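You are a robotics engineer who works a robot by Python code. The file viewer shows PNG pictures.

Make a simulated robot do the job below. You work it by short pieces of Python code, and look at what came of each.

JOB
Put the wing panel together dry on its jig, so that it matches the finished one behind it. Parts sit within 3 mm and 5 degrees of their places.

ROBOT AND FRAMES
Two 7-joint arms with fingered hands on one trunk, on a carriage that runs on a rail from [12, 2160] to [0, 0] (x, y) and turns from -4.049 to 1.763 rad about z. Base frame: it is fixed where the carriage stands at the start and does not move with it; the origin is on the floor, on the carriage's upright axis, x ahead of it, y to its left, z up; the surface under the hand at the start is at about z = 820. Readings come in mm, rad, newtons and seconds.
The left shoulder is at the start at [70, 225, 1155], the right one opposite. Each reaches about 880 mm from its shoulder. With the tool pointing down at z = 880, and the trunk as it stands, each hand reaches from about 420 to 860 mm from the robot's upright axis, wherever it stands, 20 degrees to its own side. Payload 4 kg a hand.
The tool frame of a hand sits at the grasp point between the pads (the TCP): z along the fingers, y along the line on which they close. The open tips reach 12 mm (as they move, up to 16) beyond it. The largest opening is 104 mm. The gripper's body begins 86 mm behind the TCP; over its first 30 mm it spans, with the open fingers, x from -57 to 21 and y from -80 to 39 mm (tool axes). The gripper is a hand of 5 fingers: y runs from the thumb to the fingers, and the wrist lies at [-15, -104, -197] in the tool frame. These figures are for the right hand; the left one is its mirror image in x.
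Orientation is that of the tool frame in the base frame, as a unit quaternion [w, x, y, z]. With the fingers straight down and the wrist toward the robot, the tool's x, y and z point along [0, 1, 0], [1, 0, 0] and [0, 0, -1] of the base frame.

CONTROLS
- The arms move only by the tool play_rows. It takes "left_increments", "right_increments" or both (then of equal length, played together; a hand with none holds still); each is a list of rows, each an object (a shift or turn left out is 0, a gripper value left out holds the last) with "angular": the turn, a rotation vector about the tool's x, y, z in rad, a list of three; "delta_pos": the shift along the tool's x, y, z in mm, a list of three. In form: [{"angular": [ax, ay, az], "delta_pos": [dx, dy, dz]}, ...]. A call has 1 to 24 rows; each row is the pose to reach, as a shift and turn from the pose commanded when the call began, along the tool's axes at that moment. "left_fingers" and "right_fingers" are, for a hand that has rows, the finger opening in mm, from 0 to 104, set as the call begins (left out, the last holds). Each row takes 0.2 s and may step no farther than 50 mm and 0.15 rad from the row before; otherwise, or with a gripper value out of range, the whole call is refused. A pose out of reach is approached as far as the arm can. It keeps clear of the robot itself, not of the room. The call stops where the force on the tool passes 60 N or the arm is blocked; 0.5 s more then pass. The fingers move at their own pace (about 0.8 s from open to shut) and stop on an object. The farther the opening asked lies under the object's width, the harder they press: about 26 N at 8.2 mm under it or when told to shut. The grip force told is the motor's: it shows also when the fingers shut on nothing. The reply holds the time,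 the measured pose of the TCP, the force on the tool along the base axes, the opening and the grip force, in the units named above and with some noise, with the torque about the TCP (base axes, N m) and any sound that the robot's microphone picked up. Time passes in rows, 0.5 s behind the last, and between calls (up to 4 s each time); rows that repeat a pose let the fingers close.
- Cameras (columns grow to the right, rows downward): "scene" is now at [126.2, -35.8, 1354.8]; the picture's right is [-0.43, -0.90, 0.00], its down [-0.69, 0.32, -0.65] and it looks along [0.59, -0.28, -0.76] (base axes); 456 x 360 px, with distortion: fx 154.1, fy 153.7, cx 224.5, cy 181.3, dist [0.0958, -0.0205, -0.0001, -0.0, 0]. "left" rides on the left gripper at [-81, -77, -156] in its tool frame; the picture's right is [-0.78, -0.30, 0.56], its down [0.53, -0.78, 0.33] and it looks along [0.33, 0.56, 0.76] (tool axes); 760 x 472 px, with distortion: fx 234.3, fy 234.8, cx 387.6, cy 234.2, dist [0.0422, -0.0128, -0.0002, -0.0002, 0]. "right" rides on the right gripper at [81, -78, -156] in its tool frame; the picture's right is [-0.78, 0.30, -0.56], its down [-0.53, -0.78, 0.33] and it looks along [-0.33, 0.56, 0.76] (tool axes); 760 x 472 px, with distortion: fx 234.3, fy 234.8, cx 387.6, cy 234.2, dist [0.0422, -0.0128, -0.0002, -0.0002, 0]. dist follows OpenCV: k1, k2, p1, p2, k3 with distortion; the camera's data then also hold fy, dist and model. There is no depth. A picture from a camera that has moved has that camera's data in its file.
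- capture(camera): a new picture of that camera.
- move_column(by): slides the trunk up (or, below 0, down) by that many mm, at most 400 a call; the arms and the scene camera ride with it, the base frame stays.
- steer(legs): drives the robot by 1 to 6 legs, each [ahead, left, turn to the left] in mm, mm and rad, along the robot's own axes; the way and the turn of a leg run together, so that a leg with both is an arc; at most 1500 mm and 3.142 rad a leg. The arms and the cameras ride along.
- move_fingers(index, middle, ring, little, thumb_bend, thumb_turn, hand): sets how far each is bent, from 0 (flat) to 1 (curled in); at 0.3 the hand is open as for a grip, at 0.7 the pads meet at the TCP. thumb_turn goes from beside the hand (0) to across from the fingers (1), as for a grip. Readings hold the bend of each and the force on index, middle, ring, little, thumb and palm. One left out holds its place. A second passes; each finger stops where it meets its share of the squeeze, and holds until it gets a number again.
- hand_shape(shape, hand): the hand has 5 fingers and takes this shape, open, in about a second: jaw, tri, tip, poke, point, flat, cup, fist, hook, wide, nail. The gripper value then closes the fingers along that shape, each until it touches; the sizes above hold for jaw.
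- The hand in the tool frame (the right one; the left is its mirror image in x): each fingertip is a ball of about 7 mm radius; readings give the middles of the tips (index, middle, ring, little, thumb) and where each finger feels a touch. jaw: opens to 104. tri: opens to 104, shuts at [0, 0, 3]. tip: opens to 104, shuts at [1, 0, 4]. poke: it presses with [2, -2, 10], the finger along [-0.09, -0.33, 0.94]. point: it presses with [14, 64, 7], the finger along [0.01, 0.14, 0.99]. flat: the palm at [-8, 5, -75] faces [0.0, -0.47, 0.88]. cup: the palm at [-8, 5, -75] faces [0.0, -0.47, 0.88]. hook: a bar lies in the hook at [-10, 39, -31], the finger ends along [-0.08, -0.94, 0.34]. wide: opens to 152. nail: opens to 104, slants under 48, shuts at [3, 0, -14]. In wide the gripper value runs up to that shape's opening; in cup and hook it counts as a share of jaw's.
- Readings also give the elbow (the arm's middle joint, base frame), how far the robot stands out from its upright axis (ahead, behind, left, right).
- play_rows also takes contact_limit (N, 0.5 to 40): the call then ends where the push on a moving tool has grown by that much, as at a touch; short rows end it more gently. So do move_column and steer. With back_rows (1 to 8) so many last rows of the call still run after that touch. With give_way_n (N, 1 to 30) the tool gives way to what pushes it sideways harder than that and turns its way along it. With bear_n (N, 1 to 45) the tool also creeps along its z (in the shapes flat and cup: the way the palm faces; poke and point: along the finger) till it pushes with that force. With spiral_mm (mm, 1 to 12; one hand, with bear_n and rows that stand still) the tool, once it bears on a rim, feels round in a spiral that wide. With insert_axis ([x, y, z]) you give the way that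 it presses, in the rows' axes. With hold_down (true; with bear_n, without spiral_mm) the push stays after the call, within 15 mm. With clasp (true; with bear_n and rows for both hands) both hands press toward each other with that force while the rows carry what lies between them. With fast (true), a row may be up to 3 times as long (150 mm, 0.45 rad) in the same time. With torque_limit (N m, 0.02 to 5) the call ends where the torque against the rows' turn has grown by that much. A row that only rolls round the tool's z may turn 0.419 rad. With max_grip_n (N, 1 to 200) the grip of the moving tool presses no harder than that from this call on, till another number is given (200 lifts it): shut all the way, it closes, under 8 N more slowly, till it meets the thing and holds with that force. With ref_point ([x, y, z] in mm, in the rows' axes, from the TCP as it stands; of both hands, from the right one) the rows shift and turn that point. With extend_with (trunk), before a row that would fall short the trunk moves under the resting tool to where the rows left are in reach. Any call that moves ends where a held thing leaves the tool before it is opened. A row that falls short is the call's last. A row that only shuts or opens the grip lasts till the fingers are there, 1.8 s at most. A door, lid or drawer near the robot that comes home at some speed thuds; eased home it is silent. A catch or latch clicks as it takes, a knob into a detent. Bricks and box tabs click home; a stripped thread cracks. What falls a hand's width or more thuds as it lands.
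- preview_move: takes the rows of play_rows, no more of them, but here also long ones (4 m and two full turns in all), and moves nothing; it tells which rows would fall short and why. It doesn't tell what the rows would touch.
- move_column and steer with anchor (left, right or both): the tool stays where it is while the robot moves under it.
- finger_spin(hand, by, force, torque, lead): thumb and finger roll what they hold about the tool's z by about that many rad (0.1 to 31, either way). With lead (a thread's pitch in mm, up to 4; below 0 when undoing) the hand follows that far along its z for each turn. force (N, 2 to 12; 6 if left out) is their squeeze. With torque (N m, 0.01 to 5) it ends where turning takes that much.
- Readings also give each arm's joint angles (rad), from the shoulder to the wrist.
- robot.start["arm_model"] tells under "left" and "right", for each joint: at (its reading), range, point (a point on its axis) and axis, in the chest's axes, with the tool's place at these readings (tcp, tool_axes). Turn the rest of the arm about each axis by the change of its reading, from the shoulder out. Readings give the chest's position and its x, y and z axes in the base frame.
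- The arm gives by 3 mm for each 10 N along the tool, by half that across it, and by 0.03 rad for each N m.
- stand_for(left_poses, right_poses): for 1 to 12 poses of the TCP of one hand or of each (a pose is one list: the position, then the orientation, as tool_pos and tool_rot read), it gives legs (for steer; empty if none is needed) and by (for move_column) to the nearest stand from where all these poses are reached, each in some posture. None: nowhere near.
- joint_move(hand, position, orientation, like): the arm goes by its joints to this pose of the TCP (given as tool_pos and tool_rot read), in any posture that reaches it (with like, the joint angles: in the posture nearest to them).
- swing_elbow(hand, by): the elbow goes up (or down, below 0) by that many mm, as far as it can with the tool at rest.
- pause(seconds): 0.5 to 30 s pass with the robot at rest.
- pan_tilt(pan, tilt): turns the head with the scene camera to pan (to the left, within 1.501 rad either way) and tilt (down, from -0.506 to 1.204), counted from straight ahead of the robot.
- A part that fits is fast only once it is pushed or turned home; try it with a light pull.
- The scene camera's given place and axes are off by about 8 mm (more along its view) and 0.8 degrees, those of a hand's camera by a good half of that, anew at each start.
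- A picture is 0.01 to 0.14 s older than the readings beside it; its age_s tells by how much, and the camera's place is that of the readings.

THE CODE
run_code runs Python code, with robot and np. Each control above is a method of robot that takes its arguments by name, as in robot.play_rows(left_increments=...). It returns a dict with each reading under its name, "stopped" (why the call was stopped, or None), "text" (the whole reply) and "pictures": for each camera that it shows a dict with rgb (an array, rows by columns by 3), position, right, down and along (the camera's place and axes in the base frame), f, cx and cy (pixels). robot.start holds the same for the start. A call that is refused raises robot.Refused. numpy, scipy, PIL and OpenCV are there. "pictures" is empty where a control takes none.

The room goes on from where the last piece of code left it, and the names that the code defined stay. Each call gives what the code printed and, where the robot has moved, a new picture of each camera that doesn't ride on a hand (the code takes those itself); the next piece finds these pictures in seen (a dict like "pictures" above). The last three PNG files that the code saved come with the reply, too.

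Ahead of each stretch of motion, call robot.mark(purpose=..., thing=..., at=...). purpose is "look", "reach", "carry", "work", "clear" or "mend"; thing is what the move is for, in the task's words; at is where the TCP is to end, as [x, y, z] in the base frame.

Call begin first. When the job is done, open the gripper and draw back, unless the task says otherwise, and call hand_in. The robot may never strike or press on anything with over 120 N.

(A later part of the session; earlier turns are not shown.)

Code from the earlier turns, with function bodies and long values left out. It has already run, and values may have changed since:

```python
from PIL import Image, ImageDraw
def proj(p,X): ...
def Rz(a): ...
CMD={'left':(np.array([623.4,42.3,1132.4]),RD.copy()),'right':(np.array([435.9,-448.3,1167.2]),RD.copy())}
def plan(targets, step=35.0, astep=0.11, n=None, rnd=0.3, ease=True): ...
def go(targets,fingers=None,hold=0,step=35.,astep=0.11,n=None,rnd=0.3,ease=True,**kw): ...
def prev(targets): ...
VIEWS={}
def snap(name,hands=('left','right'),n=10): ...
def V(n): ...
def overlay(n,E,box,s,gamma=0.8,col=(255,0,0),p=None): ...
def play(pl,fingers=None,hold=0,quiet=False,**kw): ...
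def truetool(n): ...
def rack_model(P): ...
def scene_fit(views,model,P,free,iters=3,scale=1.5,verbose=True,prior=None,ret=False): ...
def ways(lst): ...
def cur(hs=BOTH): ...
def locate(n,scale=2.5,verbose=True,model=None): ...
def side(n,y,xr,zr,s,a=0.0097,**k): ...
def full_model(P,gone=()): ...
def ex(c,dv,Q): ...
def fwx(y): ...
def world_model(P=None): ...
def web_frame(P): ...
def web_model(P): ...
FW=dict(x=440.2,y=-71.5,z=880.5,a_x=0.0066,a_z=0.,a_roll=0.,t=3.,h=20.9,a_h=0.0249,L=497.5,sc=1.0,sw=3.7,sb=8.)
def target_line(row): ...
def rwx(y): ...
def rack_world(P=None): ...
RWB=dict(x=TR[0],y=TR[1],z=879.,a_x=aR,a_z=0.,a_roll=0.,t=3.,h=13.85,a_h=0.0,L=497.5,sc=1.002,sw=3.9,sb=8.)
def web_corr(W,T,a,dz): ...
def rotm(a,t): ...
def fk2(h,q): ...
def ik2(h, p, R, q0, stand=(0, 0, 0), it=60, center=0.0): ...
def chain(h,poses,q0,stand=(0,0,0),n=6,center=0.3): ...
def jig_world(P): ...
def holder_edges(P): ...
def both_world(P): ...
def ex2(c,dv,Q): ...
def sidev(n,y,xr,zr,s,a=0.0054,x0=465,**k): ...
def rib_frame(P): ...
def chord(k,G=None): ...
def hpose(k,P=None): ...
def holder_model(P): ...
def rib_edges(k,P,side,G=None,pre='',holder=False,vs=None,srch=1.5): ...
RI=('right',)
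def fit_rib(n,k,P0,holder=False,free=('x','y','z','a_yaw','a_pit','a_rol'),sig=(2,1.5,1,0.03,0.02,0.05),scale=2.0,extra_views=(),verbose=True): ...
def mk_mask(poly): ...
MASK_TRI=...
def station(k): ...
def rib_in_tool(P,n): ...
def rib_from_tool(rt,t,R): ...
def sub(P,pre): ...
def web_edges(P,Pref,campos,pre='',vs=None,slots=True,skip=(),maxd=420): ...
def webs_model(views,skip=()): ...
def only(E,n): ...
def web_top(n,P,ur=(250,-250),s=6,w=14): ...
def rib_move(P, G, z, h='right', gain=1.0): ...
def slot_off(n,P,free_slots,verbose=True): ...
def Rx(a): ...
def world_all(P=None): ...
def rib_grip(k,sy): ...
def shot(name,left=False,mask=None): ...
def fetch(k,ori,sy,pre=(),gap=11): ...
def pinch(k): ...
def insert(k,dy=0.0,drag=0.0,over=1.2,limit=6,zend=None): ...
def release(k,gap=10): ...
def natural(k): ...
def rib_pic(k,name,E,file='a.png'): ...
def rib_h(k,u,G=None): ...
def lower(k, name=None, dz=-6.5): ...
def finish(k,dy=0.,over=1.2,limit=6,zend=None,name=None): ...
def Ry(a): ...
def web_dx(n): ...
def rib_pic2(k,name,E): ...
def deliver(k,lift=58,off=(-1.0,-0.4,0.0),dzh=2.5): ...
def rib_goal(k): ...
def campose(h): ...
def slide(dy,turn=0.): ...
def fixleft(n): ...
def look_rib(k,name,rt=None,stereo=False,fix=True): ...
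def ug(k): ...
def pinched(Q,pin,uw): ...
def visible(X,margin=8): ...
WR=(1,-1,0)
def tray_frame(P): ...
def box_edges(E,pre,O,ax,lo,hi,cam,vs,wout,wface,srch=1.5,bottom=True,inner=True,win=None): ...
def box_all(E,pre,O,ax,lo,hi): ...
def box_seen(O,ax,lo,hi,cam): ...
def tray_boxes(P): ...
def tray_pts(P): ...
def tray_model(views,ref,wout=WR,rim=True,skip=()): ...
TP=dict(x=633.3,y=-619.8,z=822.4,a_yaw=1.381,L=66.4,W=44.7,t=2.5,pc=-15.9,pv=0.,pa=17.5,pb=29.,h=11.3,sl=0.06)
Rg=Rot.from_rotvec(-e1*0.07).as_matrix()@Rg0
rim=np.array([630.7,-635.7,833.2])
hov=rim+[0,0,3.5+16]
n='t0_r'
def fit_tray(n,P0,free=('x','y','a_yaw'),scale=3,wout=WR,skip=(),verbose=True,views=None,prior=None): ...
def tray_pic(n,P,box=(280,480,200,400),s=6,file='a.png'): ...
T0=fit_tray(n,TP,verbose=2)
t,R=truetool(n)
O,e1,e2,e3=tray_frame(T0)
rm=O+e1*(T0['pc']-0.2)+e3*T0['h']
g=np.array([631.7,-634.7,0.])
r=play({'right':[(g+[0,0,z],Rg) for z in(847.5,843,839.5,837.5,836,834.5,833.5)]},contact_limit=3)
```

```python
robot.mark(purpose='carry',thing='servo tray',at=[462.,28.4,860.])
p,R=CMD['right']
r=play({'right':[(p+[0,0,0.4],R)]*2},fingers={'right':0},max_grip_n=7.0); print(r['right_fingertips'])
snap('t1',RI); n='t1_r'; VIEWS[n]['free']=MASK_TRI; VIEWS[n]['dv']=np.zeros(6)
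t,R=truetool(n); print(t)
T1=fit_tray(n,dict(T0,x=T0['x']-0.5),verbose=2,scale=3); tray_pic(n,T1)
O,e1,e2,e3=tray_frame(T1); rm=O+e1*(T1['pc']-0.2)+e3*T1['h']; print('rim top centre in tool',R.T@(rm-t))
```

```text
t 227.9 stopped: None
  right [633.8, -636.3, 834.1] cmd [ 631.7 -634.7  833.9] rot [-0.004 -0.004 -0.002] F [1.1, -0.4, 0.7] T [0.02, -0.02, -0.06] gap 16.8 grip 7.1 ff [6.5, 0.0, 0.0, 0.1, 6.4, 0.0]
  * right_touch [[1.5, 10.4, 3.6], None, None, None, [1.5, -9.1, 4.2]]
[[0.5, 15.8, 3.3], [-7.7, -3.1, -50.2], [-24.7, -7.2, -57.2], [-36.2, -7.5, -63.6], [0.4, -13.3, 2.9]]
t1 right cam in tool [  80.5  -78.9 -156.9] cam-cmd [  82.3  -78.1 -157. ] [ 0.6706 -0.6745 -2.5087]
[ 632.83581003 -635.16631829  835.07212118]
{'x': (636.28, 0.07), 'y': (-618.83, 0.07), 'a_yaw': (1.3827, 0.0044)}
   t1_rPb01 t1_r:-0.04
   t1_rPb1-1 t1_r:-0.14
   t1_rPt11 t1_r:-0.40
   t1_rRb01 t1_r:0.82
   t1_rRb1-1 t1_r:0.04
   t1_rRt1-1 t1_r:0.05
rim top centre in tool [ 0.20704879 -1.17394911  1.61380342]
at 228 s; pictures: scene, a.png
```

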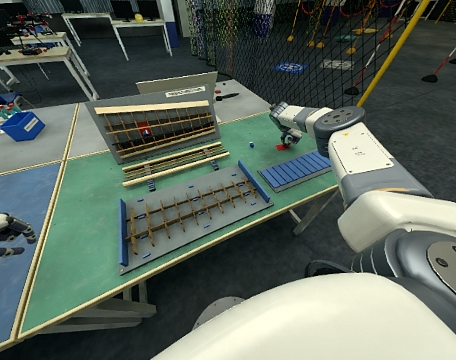

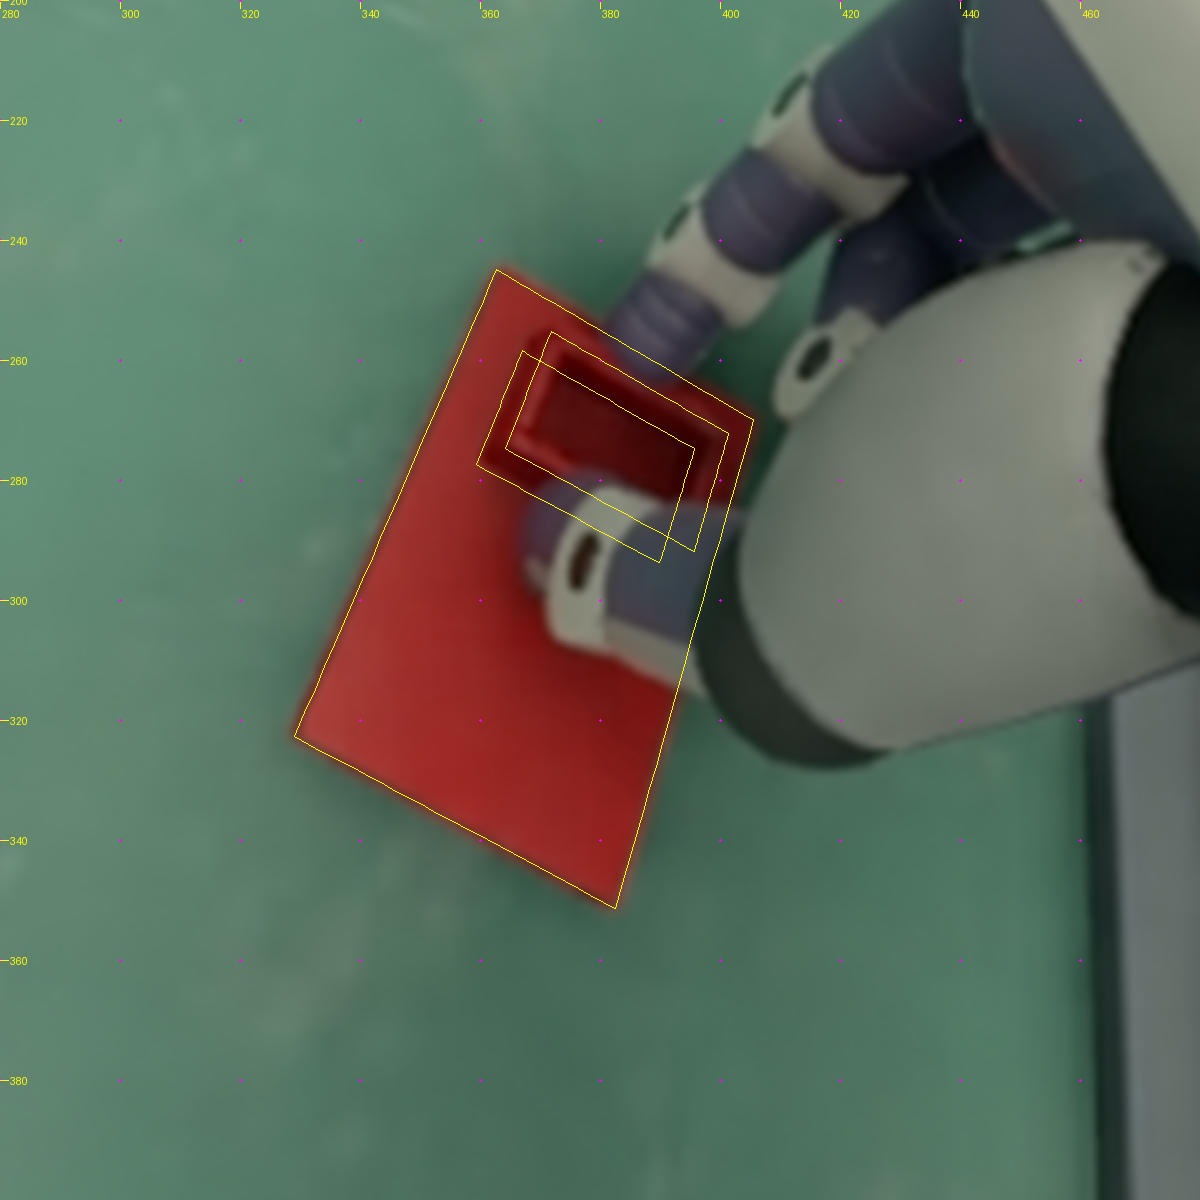

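```python
def tray_T(P): O,e1,e2,e3=tray_frame(P); return O,np.array([e1,e2,e3]).T
def tray_P(O,M,base=None):
    P=dict(base or TP); e1,e2,e3=M.T; yaw=np.arctan2(e1[1],e1[0]); P.update(x=O[0],y=O[1],z=O[2],a_yaw=yaw,a_p=e1[2]/np.hypot(e1[0],e1[1]))
    h=np.array([-np.sin(yaw),np.cos(yaw),0]); P['a_r']=-(h@e3)/e3[2]; return P
def in_tool(T,t,R): return R.T@(T[0]-t),R.T@T[1]
def from_tool(rt,t,R): return t+R@rt[0],R@rt[1]
def obj_move(T,Tg,h='right'):
    Rw=Tg[1]@T[1].T; p,R=CMD[h]; return Tg[0]+Rw@(p-T[0]),Rw@R
ybay=28.35; xr=RWB['x']+RWB['a_x']*(ybay-RWB['y'])-1.5+0.3; xf=FW['x']+FW['a_x']*(ybay-FW['y'])+1.5-0.1; print(xf,xr,xr-xf)
def tray_goal(th,d0,zb):
    M=Rz(-0.007)@Ry(th); return np.array([xr-d0,ybay-0.2,zb])-M[:,0]*TP['L']/2,M
TT=in_tool(tray_T(T1),*truetool('t1_r')); TT=(TT[0]+[0,0.8,0.8],TT[1])
p0,R0_=CMD['right']; Tc=from_tool(TT,p0+[0.5,0,0.5],R0_)
hov,Rh=obj_move(Tc,tray_goal(0.25,2.4,866.)); print(hov)
mid=np.array([560.,-300,922]); Rm=Rz(-0.65)@R0_
wp=[(p0+[-3,3,75],R0_),(mid,Rm),(hov+[0,0,28],Rh),(hov,Rh)]
pl=plan({'right':wp},step=40,astep=0.1,rnd=0.4)['right']; pl=[(p0+[0,0,1.5],R0_)]+pl+[pl[-1]]
print(len(pl),np.array([p for p,R in pl]).round(0).tolist())
r=prev({'right':pl[1::2]+[obj_move(Tc,tray_goal(0.25,1.4,834.))]})
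```

```text
441.28853330465006 509.93724629337873 68.64871298872868
[463.28423951  29.33152718 890.6041047 ]
28 [[632.0, -635.0, 835.0], [632.0, -635.0, 838.0], [631.0, -634.0, 848.0], [630.0, -633.0, 867.0], [629.0, -631.0, 891.0], [625.0, -615.0, 908.0], [618.0, -580.0, 911.0], [610.0, -543.0, 912.0], [603.0, -506.0, 914.0], [595.0, -469.0, 915.0], [587.0, -432.0, 917.0], [579.0, -395.0, 918.0], [571.0, -358.0, 919.0], [562.0, -321.0, 920.0], [553.0, -285.0, 921.0], [544.0, -248.0, 921.0], [534.0, -212.0, 921.0], [523.0, -176.0, 921.0], [513.0, -139.0, 920.0], [502.0, -103.0, 920.0], [492.0, -67.0, 920.0], [481.0, -31.0, 919.0], [472.0, 0.0, 919.0], [465.0, 24.0, 918.0], [463.0, 29.0, 905.0], [463.0, 29.0, 894.0], [463.0, 29.0, 891.0], [463.0, 29.0, 891.0]]
every row is in reach
right fingertips at the last pose, as now bent (base frame): [[450.0, 28.0, 858.0], [481.0, 41.0, 905.0], [487.0, 58.0, 911.0], [489.0, 70.0, 916.0], [479.0, 28.0, 852.0]]
at 228 s; pictures: scene
```

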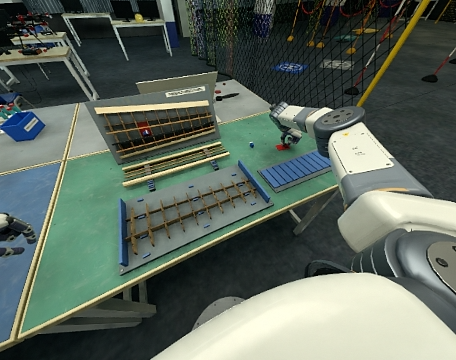

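```python
pl=plan({'right':wp},step=40,astep=0.1,rnd=0.4,n=23)['right']; pl=pl+[pl[-1]]
P_=np.array([p0]+[p for p,R in pl]); print(np.linalg.norm(np.diff(P_,axis=0),axis=1).round(0))
r=play({'right':pl}); assert not r['stopped']; print(r['right_fingertips'],r['right_joint angles'])
snap('L3',('left',)); locate('L3_l',scale=2); LREF='L3_l'
n=shot('t2',True); T2=tray_P(*from_tool(TT,*truetool(n))); print({a:round(float(T2[a]),3) for a in('x','y','z','a_yaw','a_p','a_r')})
tray_pic(n,T2,(260,500,170,410),5)
u,v=proj(V('t2_l'),np.array([475,28,870.])); tray_pic('t2_l',T2,(u-70,u+70,max(v-60,0),max(v-60,0)+120),8,'b.png')
```

```text
[ 5. 14. 23. 27. 35. 43. 43. 43. 43. 43. 43. 43. 43. 43. 43. 43. 43. 43. 41. 32. 17. 14.  5.  0.]
t 232.8 stopped: None
  right [465.0, 28.4, 890.9] cmd [463.3  29.3 890.6] rot [-0.003 -0.004 -0.   ] F [0.4, 0.6, -1.4] T [0.0, -0.01, -0.03] gap 16.8 grip 6.5 ff [6.2, 0.0, 0.0, 0.0, 6.5, 0.1]
  * right_touch [[1.2, 9.7, 3.2], None, None, None, [1.5, -8.6, 3.4]]
[[0.5, 15.8, 3.3], [-7.7, -2.0, -57.8], [-24.8, -5.0, -65.3], [-37.5, -6.6, -69.8], [0.9, -13.9, 3.4]] [1.464, -0.082, -1.768, 0.819, -0.838, 1.962, 0.998]
L3 left cam in tool [ -82.3  -79.5 -155.5] cam-cmd [ -81.7  -79.6 -155.3] [0.6772 0.6771 2.512 ]
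L3_l dv [-0.2 -0.7 -0.4] [ 0.4  0.5 -3.8] tool [468.86 340.23 960.57] -cmd [-1.14  0.23  0.57] [-0.0016 -0.0054  0.0031] edges 27 med 0.19
t2 left cam in tool [ -82.3  -79.5 -155.5] cam-cmd [ -81.7  -79.6 -155.3] [0.6772 0.6771 2.512 ]
t2 right cam in tool [  81.1  -77.4 -154.4] cam-cmd [  81.8  -78.3 -155.5] [ 0.6729 -0.6694 -2.507 ]
t2_r dv [-0.1 -0.6  0.1] [-0.8 -1.1 -1.1] tool [463.01  28.64 890.42] -cmd [-0.28 -0.69 -0.18] [ 0.001   0.0012 -0.0005] edges 31 med 0.17
{'x': 475.066, 'y': 28.185, 'z': 873.499, 'a_yaw': -0.007, 'a_p': -0.257, 'a_r': 0.001}
at 233 s; pictures: scene, a.png, b.png
```

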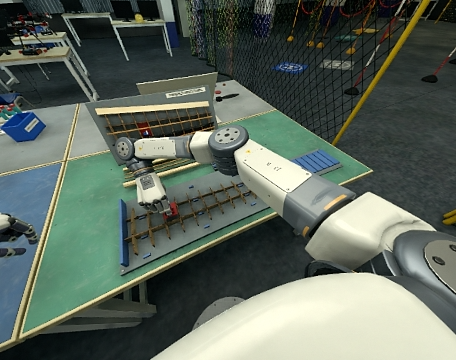

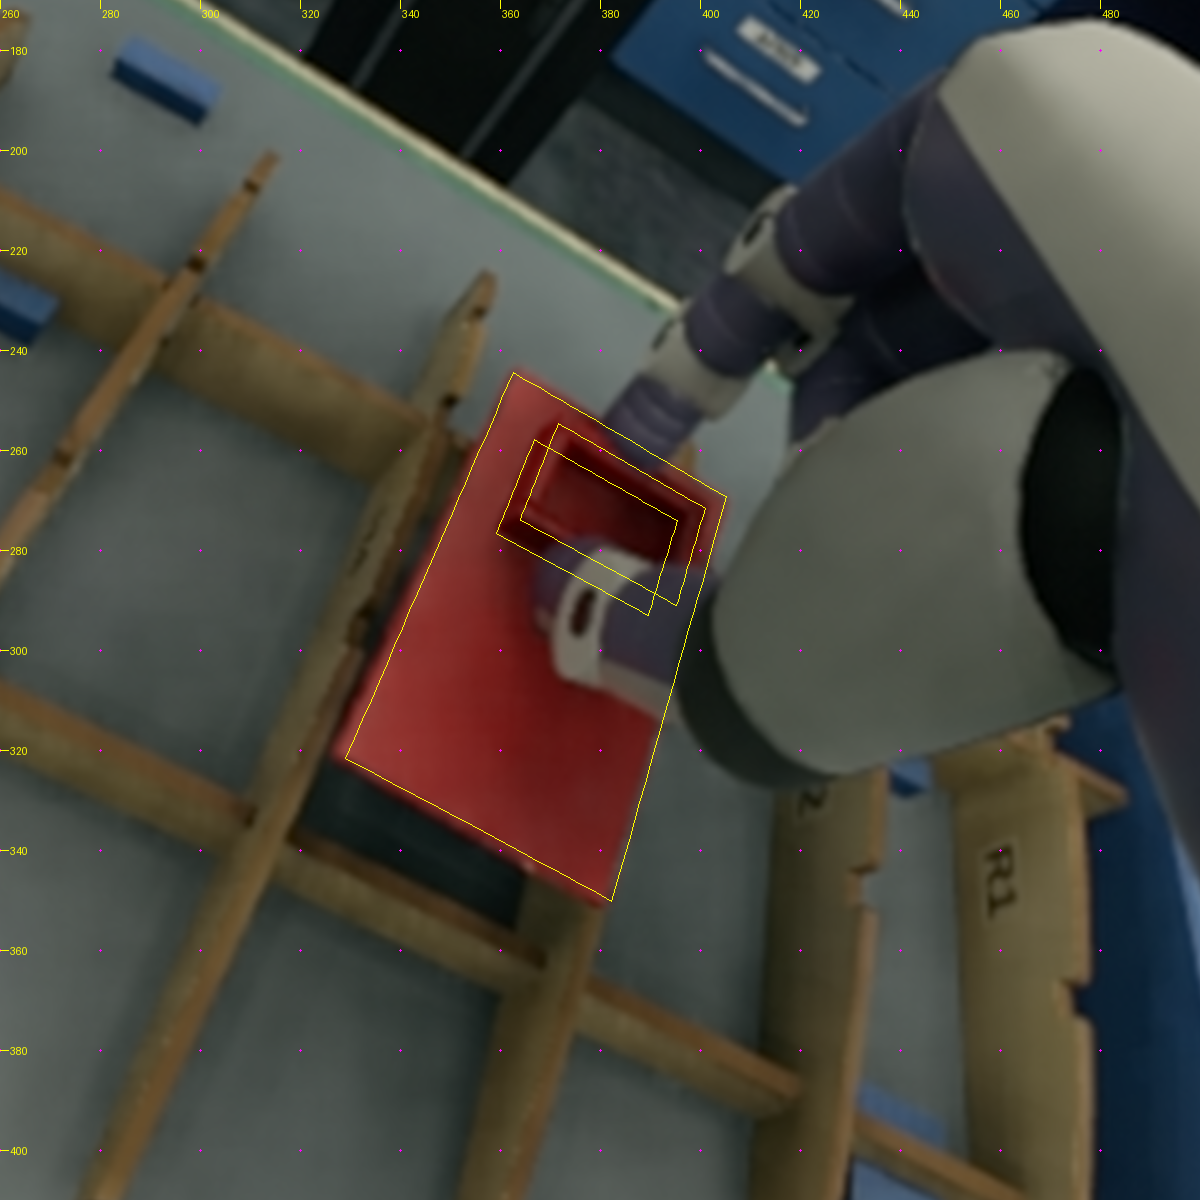

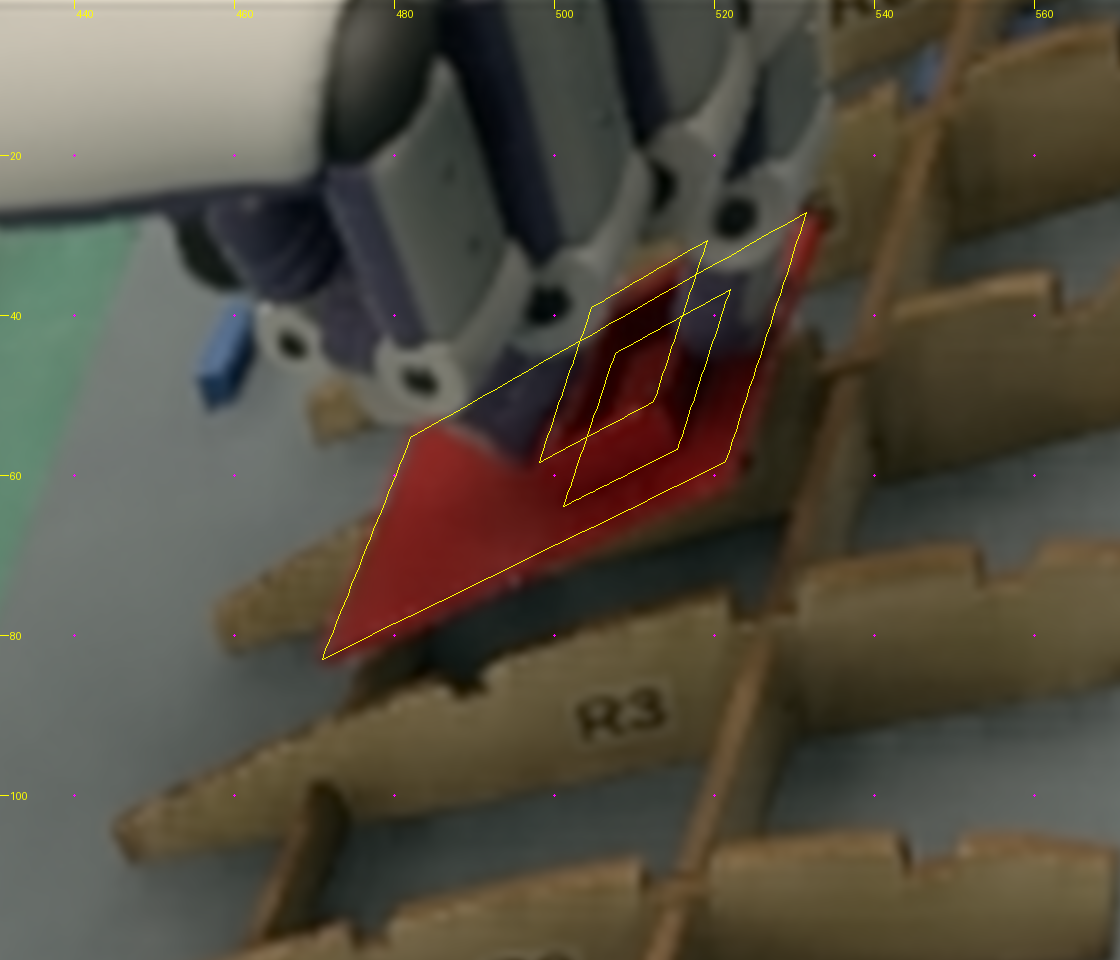

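```python
def tray_sil(views,ref,part=None):
    O,*ax=tray_frame(ref); use={}
    for n in views:
        for (i,s),w in box_seen(O,ax,*tray_boxes(ref)['P'],V(n)['position']).items(): use[n,f"P{'b' if w>0 else 't'}{i}{s}"]=(part or {}).get((n[-1],i,s),(0,1))
    def m(P):
        E={}
        for (n,k),fr in use.items():
            if fr is None: continue
            A_,B_,d=tray_pts(P)[k]; d=d/np.linalg.norm(d); off=-d*P.get('b'+n[-1],0.)
            E[n+k]=(A_+(B_-A_)*fr[0]+off,A_+(B_-A_)*fr[1]+off,d,(1,-1.3,0),1.5,{n})
        return E
    return m
part={('l',1,-1):None,('r',0,-1):(0,0.45),('r',1,1):(0.72,1)}
vs=['t2_r','t2_l']; T2b=dict(T2,br=0.3,bl=0.3)
scene_fit(vs,tray_sil(vs,T2,part),T2b,['x','y','z','a_yaw','a_p','a_r','br'],iters=4,scale=2.2,verbose=2,prior={'br':(0.3,0.2)})
tray_pic('t2_r',T2b,(260,500,170,410),5); tray_pic('t2_l',T2b,(u-70,u+70,max(v-60,0),max(v-60,0)+120),8,'b.png')
for k in(3,4):
    G,zt=rib_goal(k); Pk,_=fit_rib('t2_r',k,dict(G,z=834.5),free=('x','y','a_yaw'),scale=2); print(k,G)
web_dx('t2_r')
```

```text
{'x': (475.04, 0.1), 'y': (27.73, 0.1), 'z': (872.56, 0.2), 'a_yaw': (-0.0333, 0.0046), 'a_p': (-0.2316, 0.0053), 'a_r': (0.008, 0.0112), 'br': (0.29, 0.1)}
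   t2_rPb01 t2_r:-0.07
   t2_rPb1-1 t2_r:0.02
   t2_rPt11 t2_r:-0.02
   t2_lPb0-1 t2_l:-0.10
   t2_lPt01 t2_l:-0.03
   t2_lPb11 t2_l:0.01
{'x': (440.07, 0.1), 'y': (54.08, 0.2), 'a_yaw': (-0.0087, 0.0022)}
3 {'x': np.float64(439.79917593660923), 'y': np.float64(53.617414064943986), 'z': np.float64(834.6885197638771), 'a_yaw': np.float64(-0.00877453422764293), 'a_pit': 0.0, 'a_rol': 0.0}
{'x': (439.84, 0.56), 'y': (3.8, 0.05), 'a_yaw': (-0.0055, 0.0007)}
4 {'x': np.float64(439.55136103595777), 'y': np.float64(3.6180840941853605), 'z': np.float64(834.6885197638771), 'a_yaw': np.float64(-0.009165806037634363), 'a_pit': 0.0, 'a_rol': 0.0}
web dx -0.39 0.46
at 233 s; pictures: a.png, b.png
```

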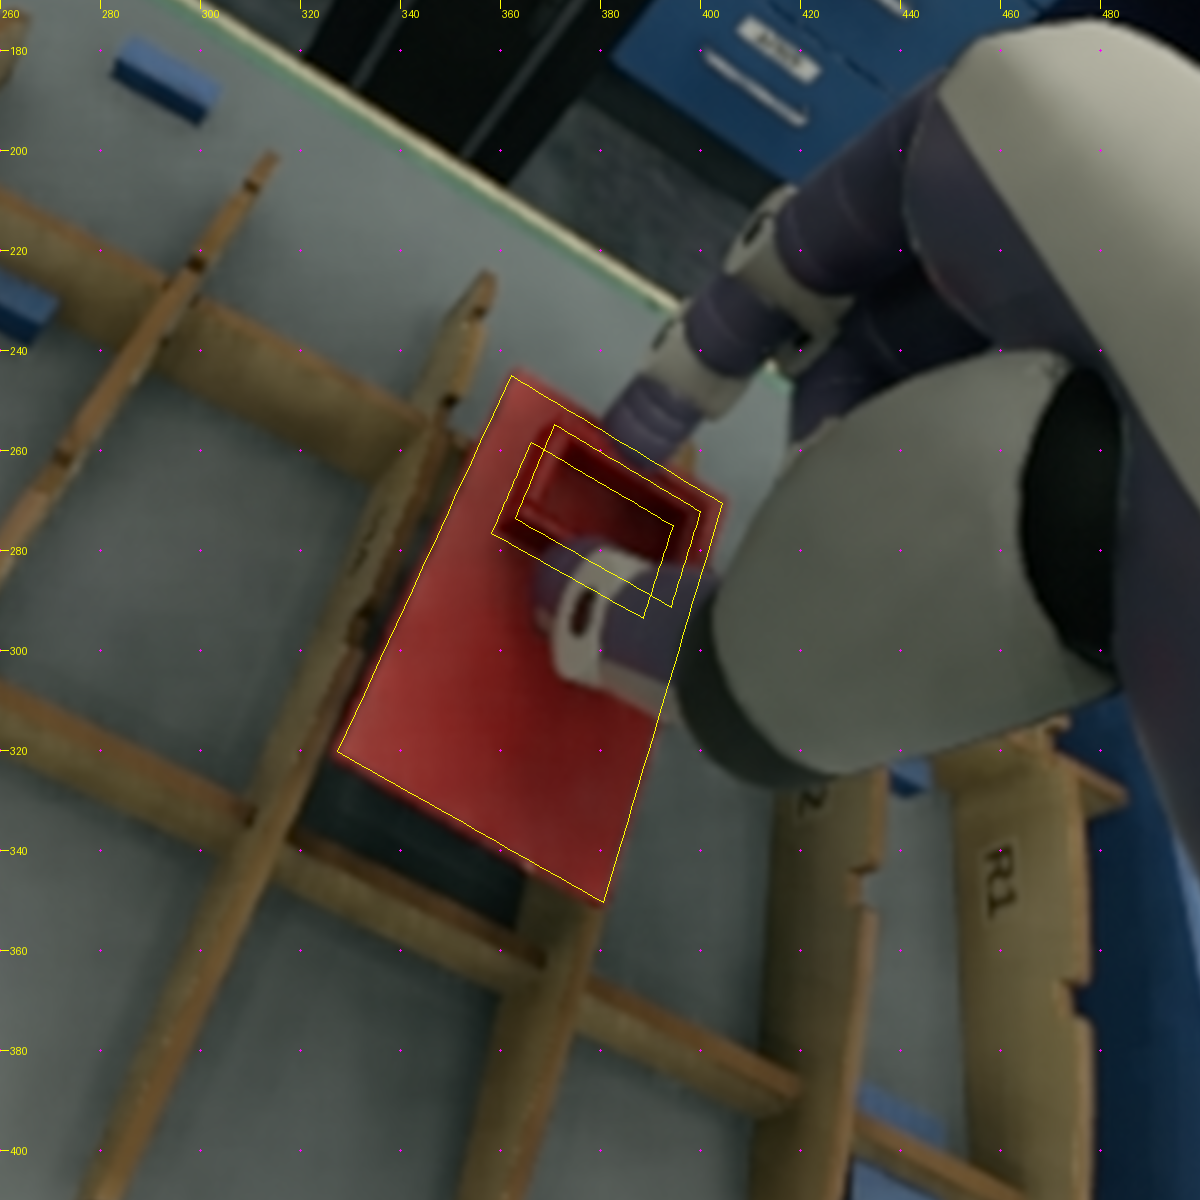

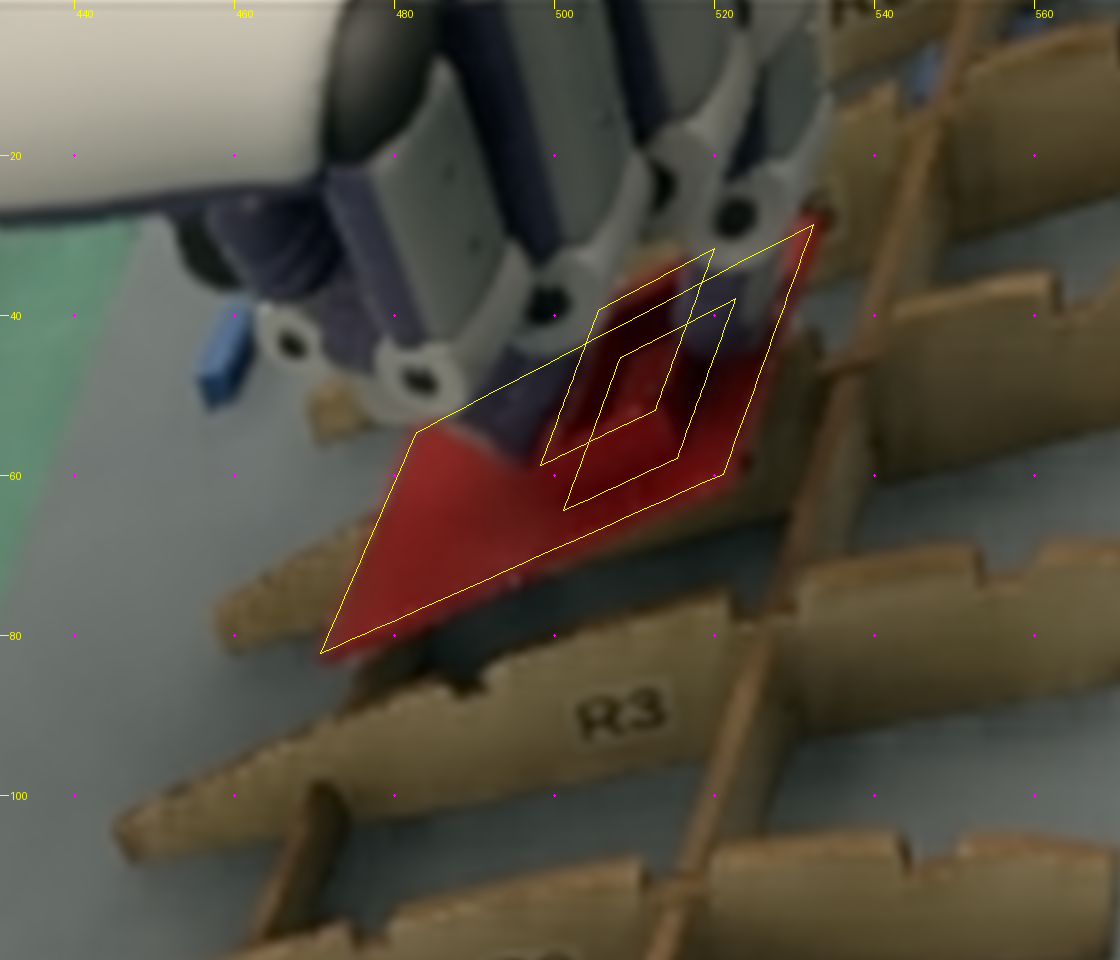

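```python
ybay=28.65; xr=510.0
T=tray_T(T2b); TT=in_tool(T,*truetool('t2_r'))
a=obj_move(T,tray_goal(0.25,2.3,862.)); b=obj_move(T,tray_goal(0.25,2.3,858.))
r=play({'right':[a,b,b]}); assert not r['stopped']
def look_tray(name):
    global TT
    n=shot(name,True); P=tray_P(*from_tool(TT,*truetool(n))); print({a:round(float(P[a]),3) for a in('x','y','z','a_yaw','a_p','a_r')})
    vs=[n,name+'_l']; Q=dict(P,br=0.3,bl=0.3)
    scene_fit(vs,tray_sil(vs,P,part),Q,['x','y','z','a_yaw','a_p','a_r'],iters=4,scale=2.0,verbose=2,prior={'a_r':(P['a_r'],0.01)})
    tray_pic(n,Q,(260,500,170,410),5); u,v=proj(V(name+'_l'),np.array([Q['x'],Q['y'],Q['z']])); tray_pic(name+'_l',Q,(u-70,u+70,max(v-60,0),max(v-60,0)+120),8,'b.png')
    O,M=tray_T(Q); print('rear edge',(O+M[:,0]*33).round(2),'front edge',(O-M[:,0]*33).round(2)); return Q
T3=look_tray('t3')
```

```text
t 233.8 stopped: None
  right [465.9, 28.6, 885.5] cmd [464.3  30.1 884.5] rot [-0.005 -0.007 -0.001] F [-0.1, 0.3, -0.6] T [-0.02, -0.02, 0.0] gap 16.8 grip 7.0 ff [6.3, 0.0, 0.1, 0.0, 6.3, 0.1]
  * right_touch [[1.1, 10.0, 3.8], None, None, None, [0.5, -9.2, 2.6]]
t3 left cam in tool [ -82.2  -79.6 -155.5] cam-cmd [ -81.9  -79.8 -155.6] [0.6778 0.6776 2.5117]
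t3 right cam in tool [  79.6  -78.6 -154.2] cam-cmd [  80.7  -78.6 -156.4] [ 0.6666 -0.6678 -2.5119]
t3_r dv [-1.1 -0.9  0.5] [ 0.6 -2.5  0.5] tool [464.66  29.33 883.74] -cmd [ 0.32 -0.75 -0.71] [-0.0023 -0.0022 -0.0014] edges 31 med 0.21
{'x': 476.378, 'y': 28.557, 'z': 865.667, 'a_yaw': -0.009, 'a_p': -0.252, 'a_r': -0.003}
{'x': (476.25, 0.1), 'y': (28.73, 0.12), 'z': (865.35, 0.2), 'a_yaw': (-0.0117, 0.0047), 'a_p': (-0.2404, 0.0062), 'a_r': (0.0071, 0.0121)}
   t3_rPb01 t3_r:-0.07
   t3_rPb1-1 t3_r:-0.04
   t3_rPt11 t3_r:-0.16
   t3_lPb0-1 t3_l:-0.15
   t3_lPt01 t3_l:-0.02
   t3_lPb11 t3_l:-0.02
rear edge [508.33  28.36 857.64] front edge [444.17  29.11 873.07]
at 234 s; pictures: scene, a.png, b.png
```

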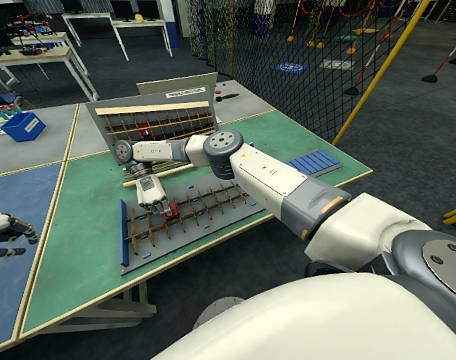

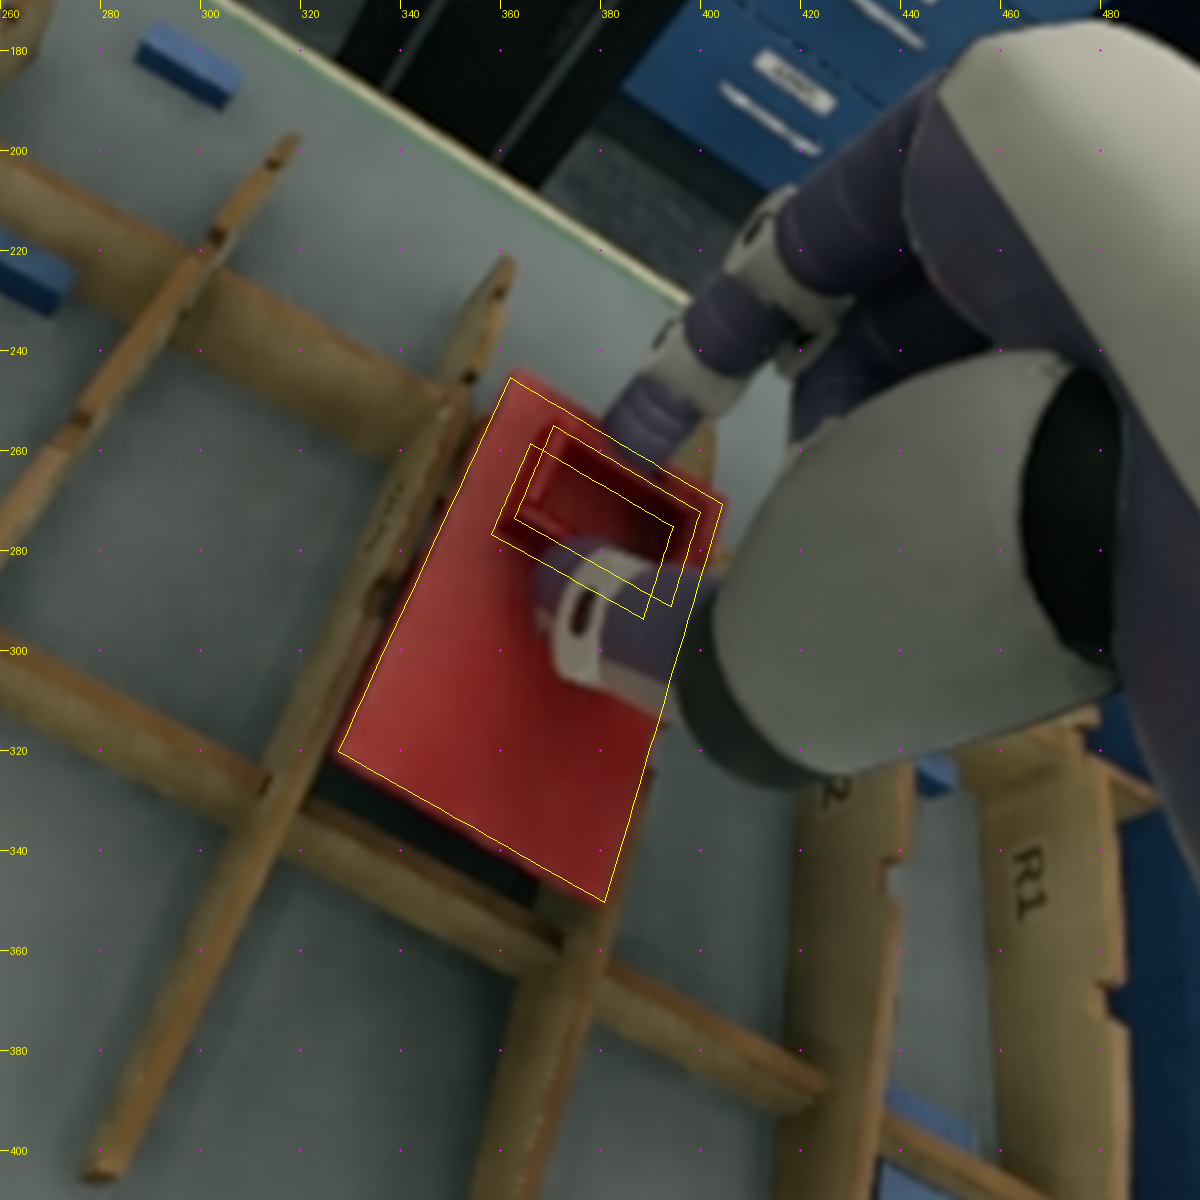

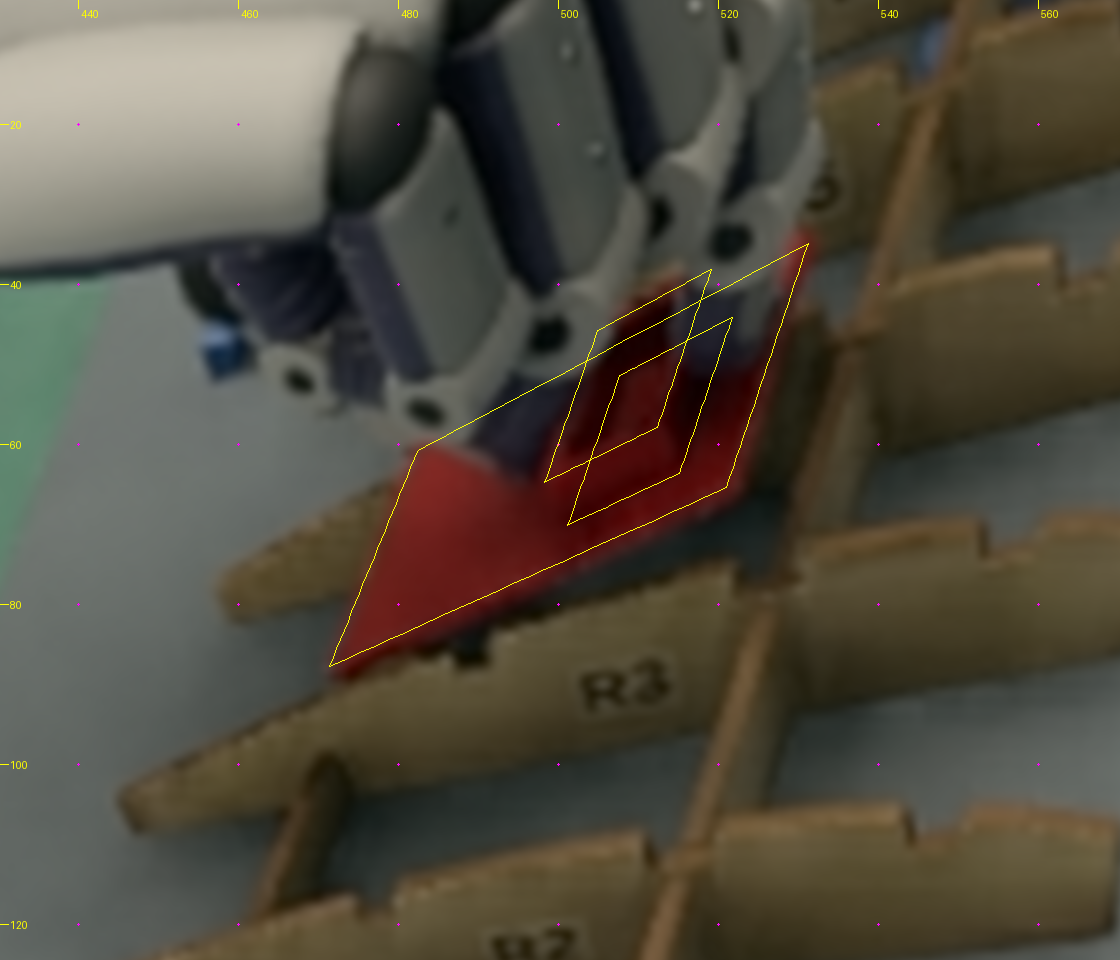

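```python
TT=in_tool(tray_T(T3),*truetool('t3_r')); p,R=CMD['right']
rows=[(p+[dx,0,-dz],R) for dx,dz in((-0.4,3),(-0.5,7.5),(-0.5,12),(-0.2,16),(0.2,19.5),(0.3,22),(0.3,23))]
r=play({'right':rows},contact_limit=3.5)
part={('l',1,-1):None,('l',1,1):None,('l',0,1):None,('r',0,-1):(0,0.45),('r',1,1):(0.72,1),('r',0,1):None}
n=shot('t4',True); P=tray_P(*from_tool(TT,*truetool(n))); O,M=tray_T(P); print('rear edge',(O+M[:,0]*33).round(2),'front edge',(O-M[:,0]*33).round(2))
tray_pic(n,P,(260,500,170,410),5); u,v=proj(V('t4_l'),O); tray_pic('t4_l',P,(u-70,u+70,max(v-60,0),max(v-60,0)+120),8,'b.png')
```

```text
t 235.6 stopped: None
  right [466.7, 28.9, 859.8] cmd [464.6  30.1 861.5] rot [-0.005 -0.004 -0.001] F [0.1, -0.2, 1.0] T [0.0, -0.05, -0.01] gap 17.3 grip 7.0 ff [6.2, 0.1, 0.1, 0.0, 6.6, 0.1]
  * right_touch [[0.8, 10.0, 4.9], None, None, None, [1.4, -9.4, 3.5]]
t4 left cam in tool [ -82.3  -79.5 -155.5] cam-cmd [ -81.9  -79.8 -155.6] [0.6778 0.6776 2.5118]
t4 right cam in tool [  80.9  -77.1 -157.2] cam-cmd [  81.5  -78.8 -156.7] [ 0.6687 -0.6663 -2.5103]
t4_r dv [ 1.2 -1.6  1.9] [ 6.4  5.9 -0. ] tool [464.57  29.92 860.61] -cmd [-0.08 -0.15 -0.84] [-0.0047 -0.0117 -0.    ] edges 29 med 0.24
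rear edge [508.49  28.95 834.92] front edge [444.18  29.65 849.74]
at 236 s; pictures: scene, a.png, b.png
```

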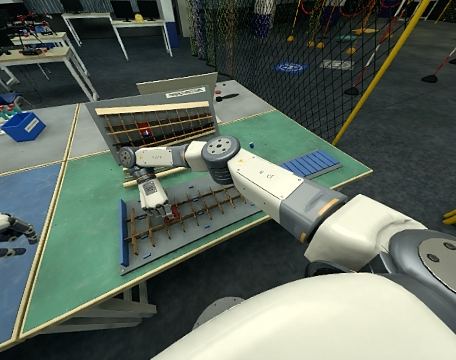

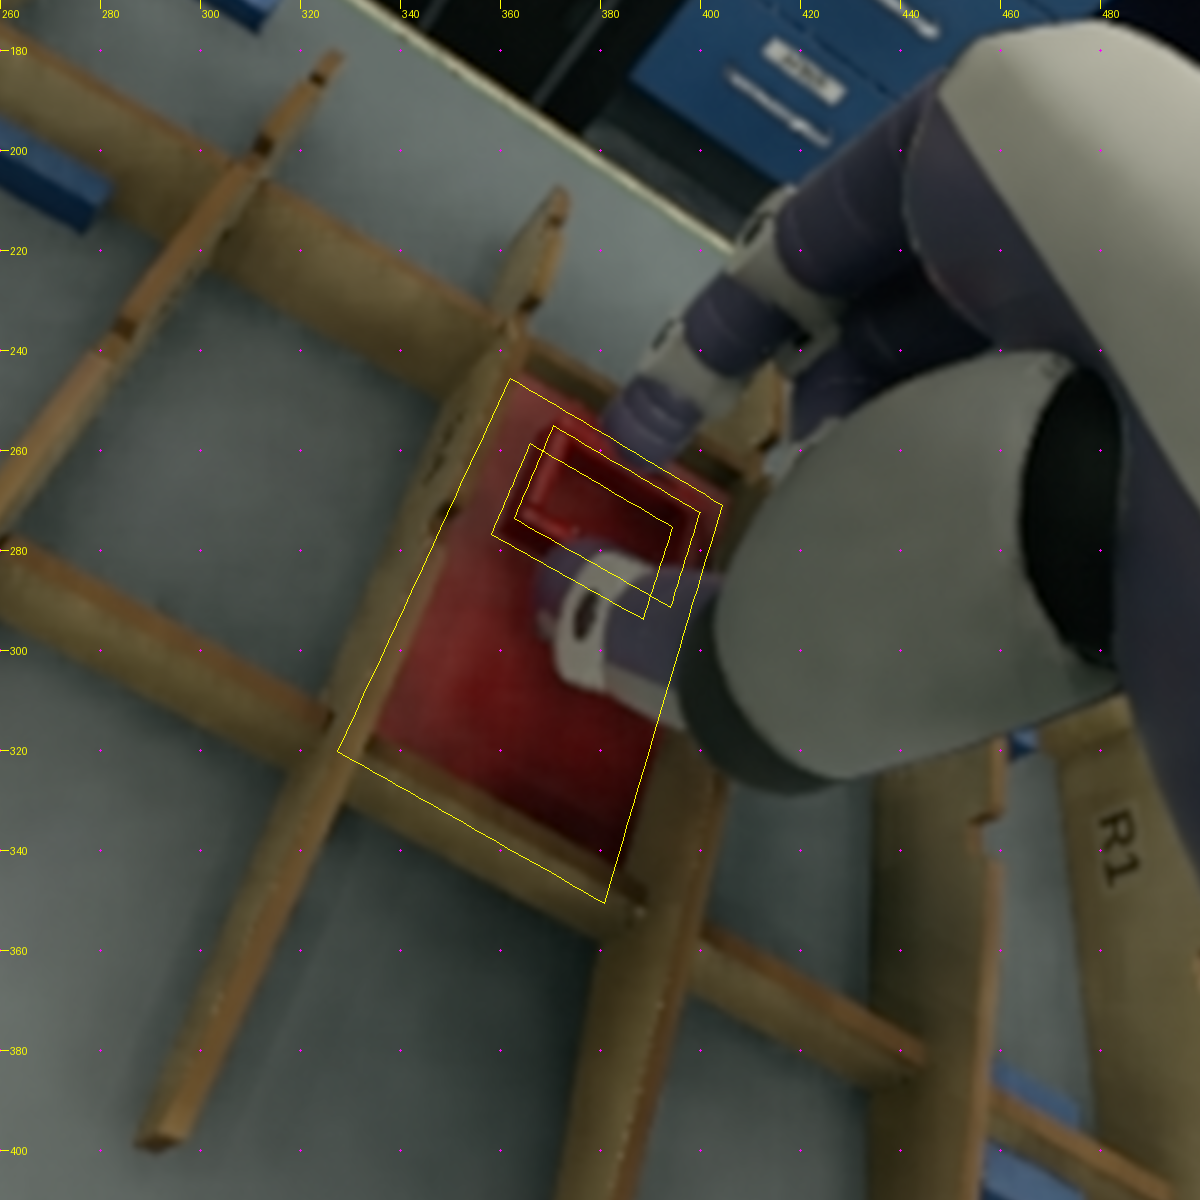

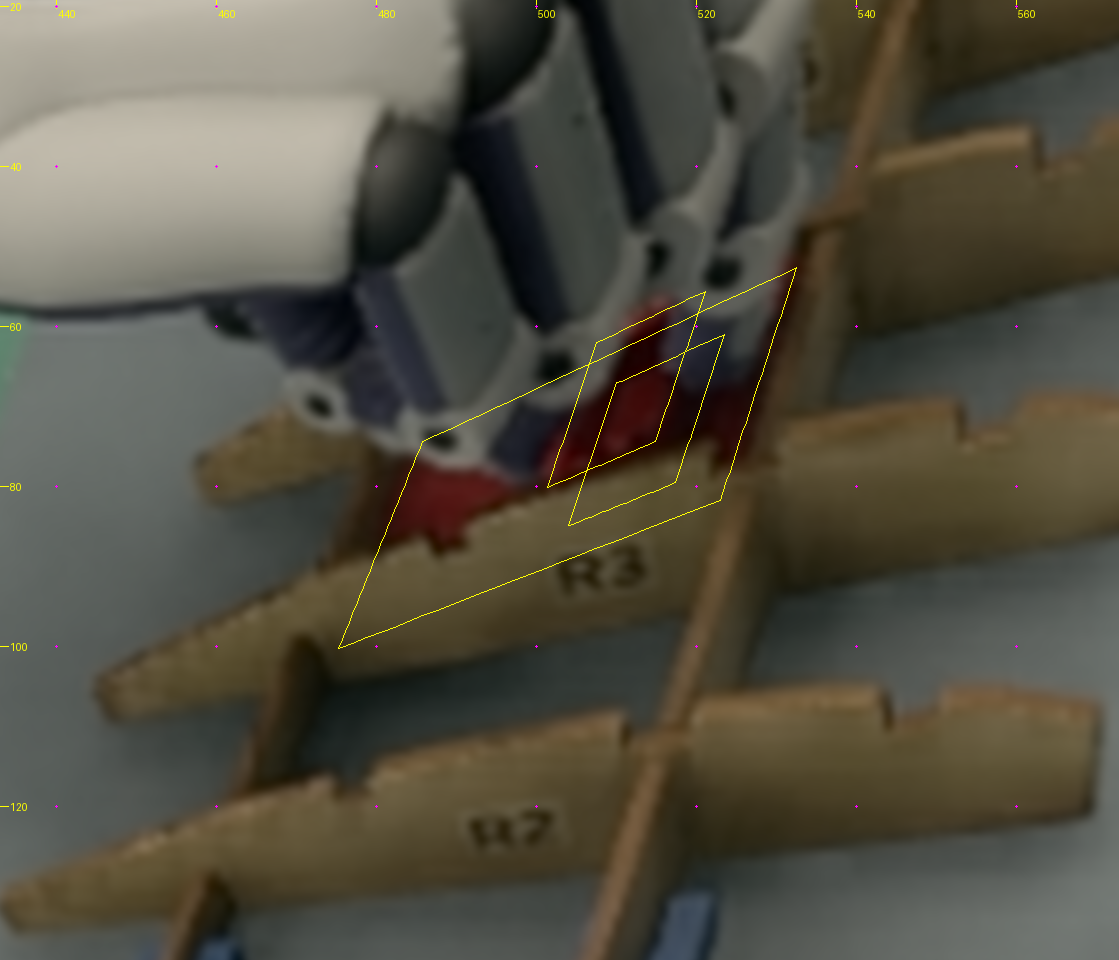

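```python
p,R=CMD['right']; robot.mark(purpose='clear',thing='servo tray',at=[float(p[0]+4),float(p[1]),905.])
rows=[(p+[dx,0,dz],R) for dx,dz in((1.2,2),(2.4,4),(3,9),(4,20),(4,35),(4,44))]
r=play({'right':rows},fingers={'right':23})
n=shot('t5',True); T5=tray_P(np.array([475.6,28.7,834.5]),Rz(-0.007))
tray_pic(n,T5,(240,440,200,400),6); u,v=proj(V('t5_l'),O); tray_pic('t5_l',T5,(u-70,u+70,max(v-60,0),max(v-60,0)+120),8,'b.png')
```

```text
t 237.3 stopped: None
  right [469.4, 28.8, 904.6] cmd [468.6  30.1 905.5] rot [-0.005 -0.007 -0.001] F [-0.3, -0.6, 0.5] T [-0.01, -0.02, -0.03] gap 23.9 grip 0.0 ff [0.0, 0.0, 0.0, 0.0, 0.0, 0.0]
t5 left cam in tool [ -82.2  -79.6 -155.4] cam-cmd [ -81.9  -79.9 -155.2] [0.6773 0.6775 2.5118]
t5 right cam in tool [  81.1  -78.8 -155.9] cam-cmd [  81.8  -78.5 -156.1] [ 0.6679 -0.6653 -2.5097]
t5_r dv [ 0.5 -1.   1.3] [ 0.5 -2.  -1.3] tool [468.12  29.78 904.9 ] -cmd [-0.53 -0.3  -0.55] [-0.0015 -0.0033 -0.0011] edges 31 med 0.15
at 237 s; pictures: scene, a.png, b.png
```

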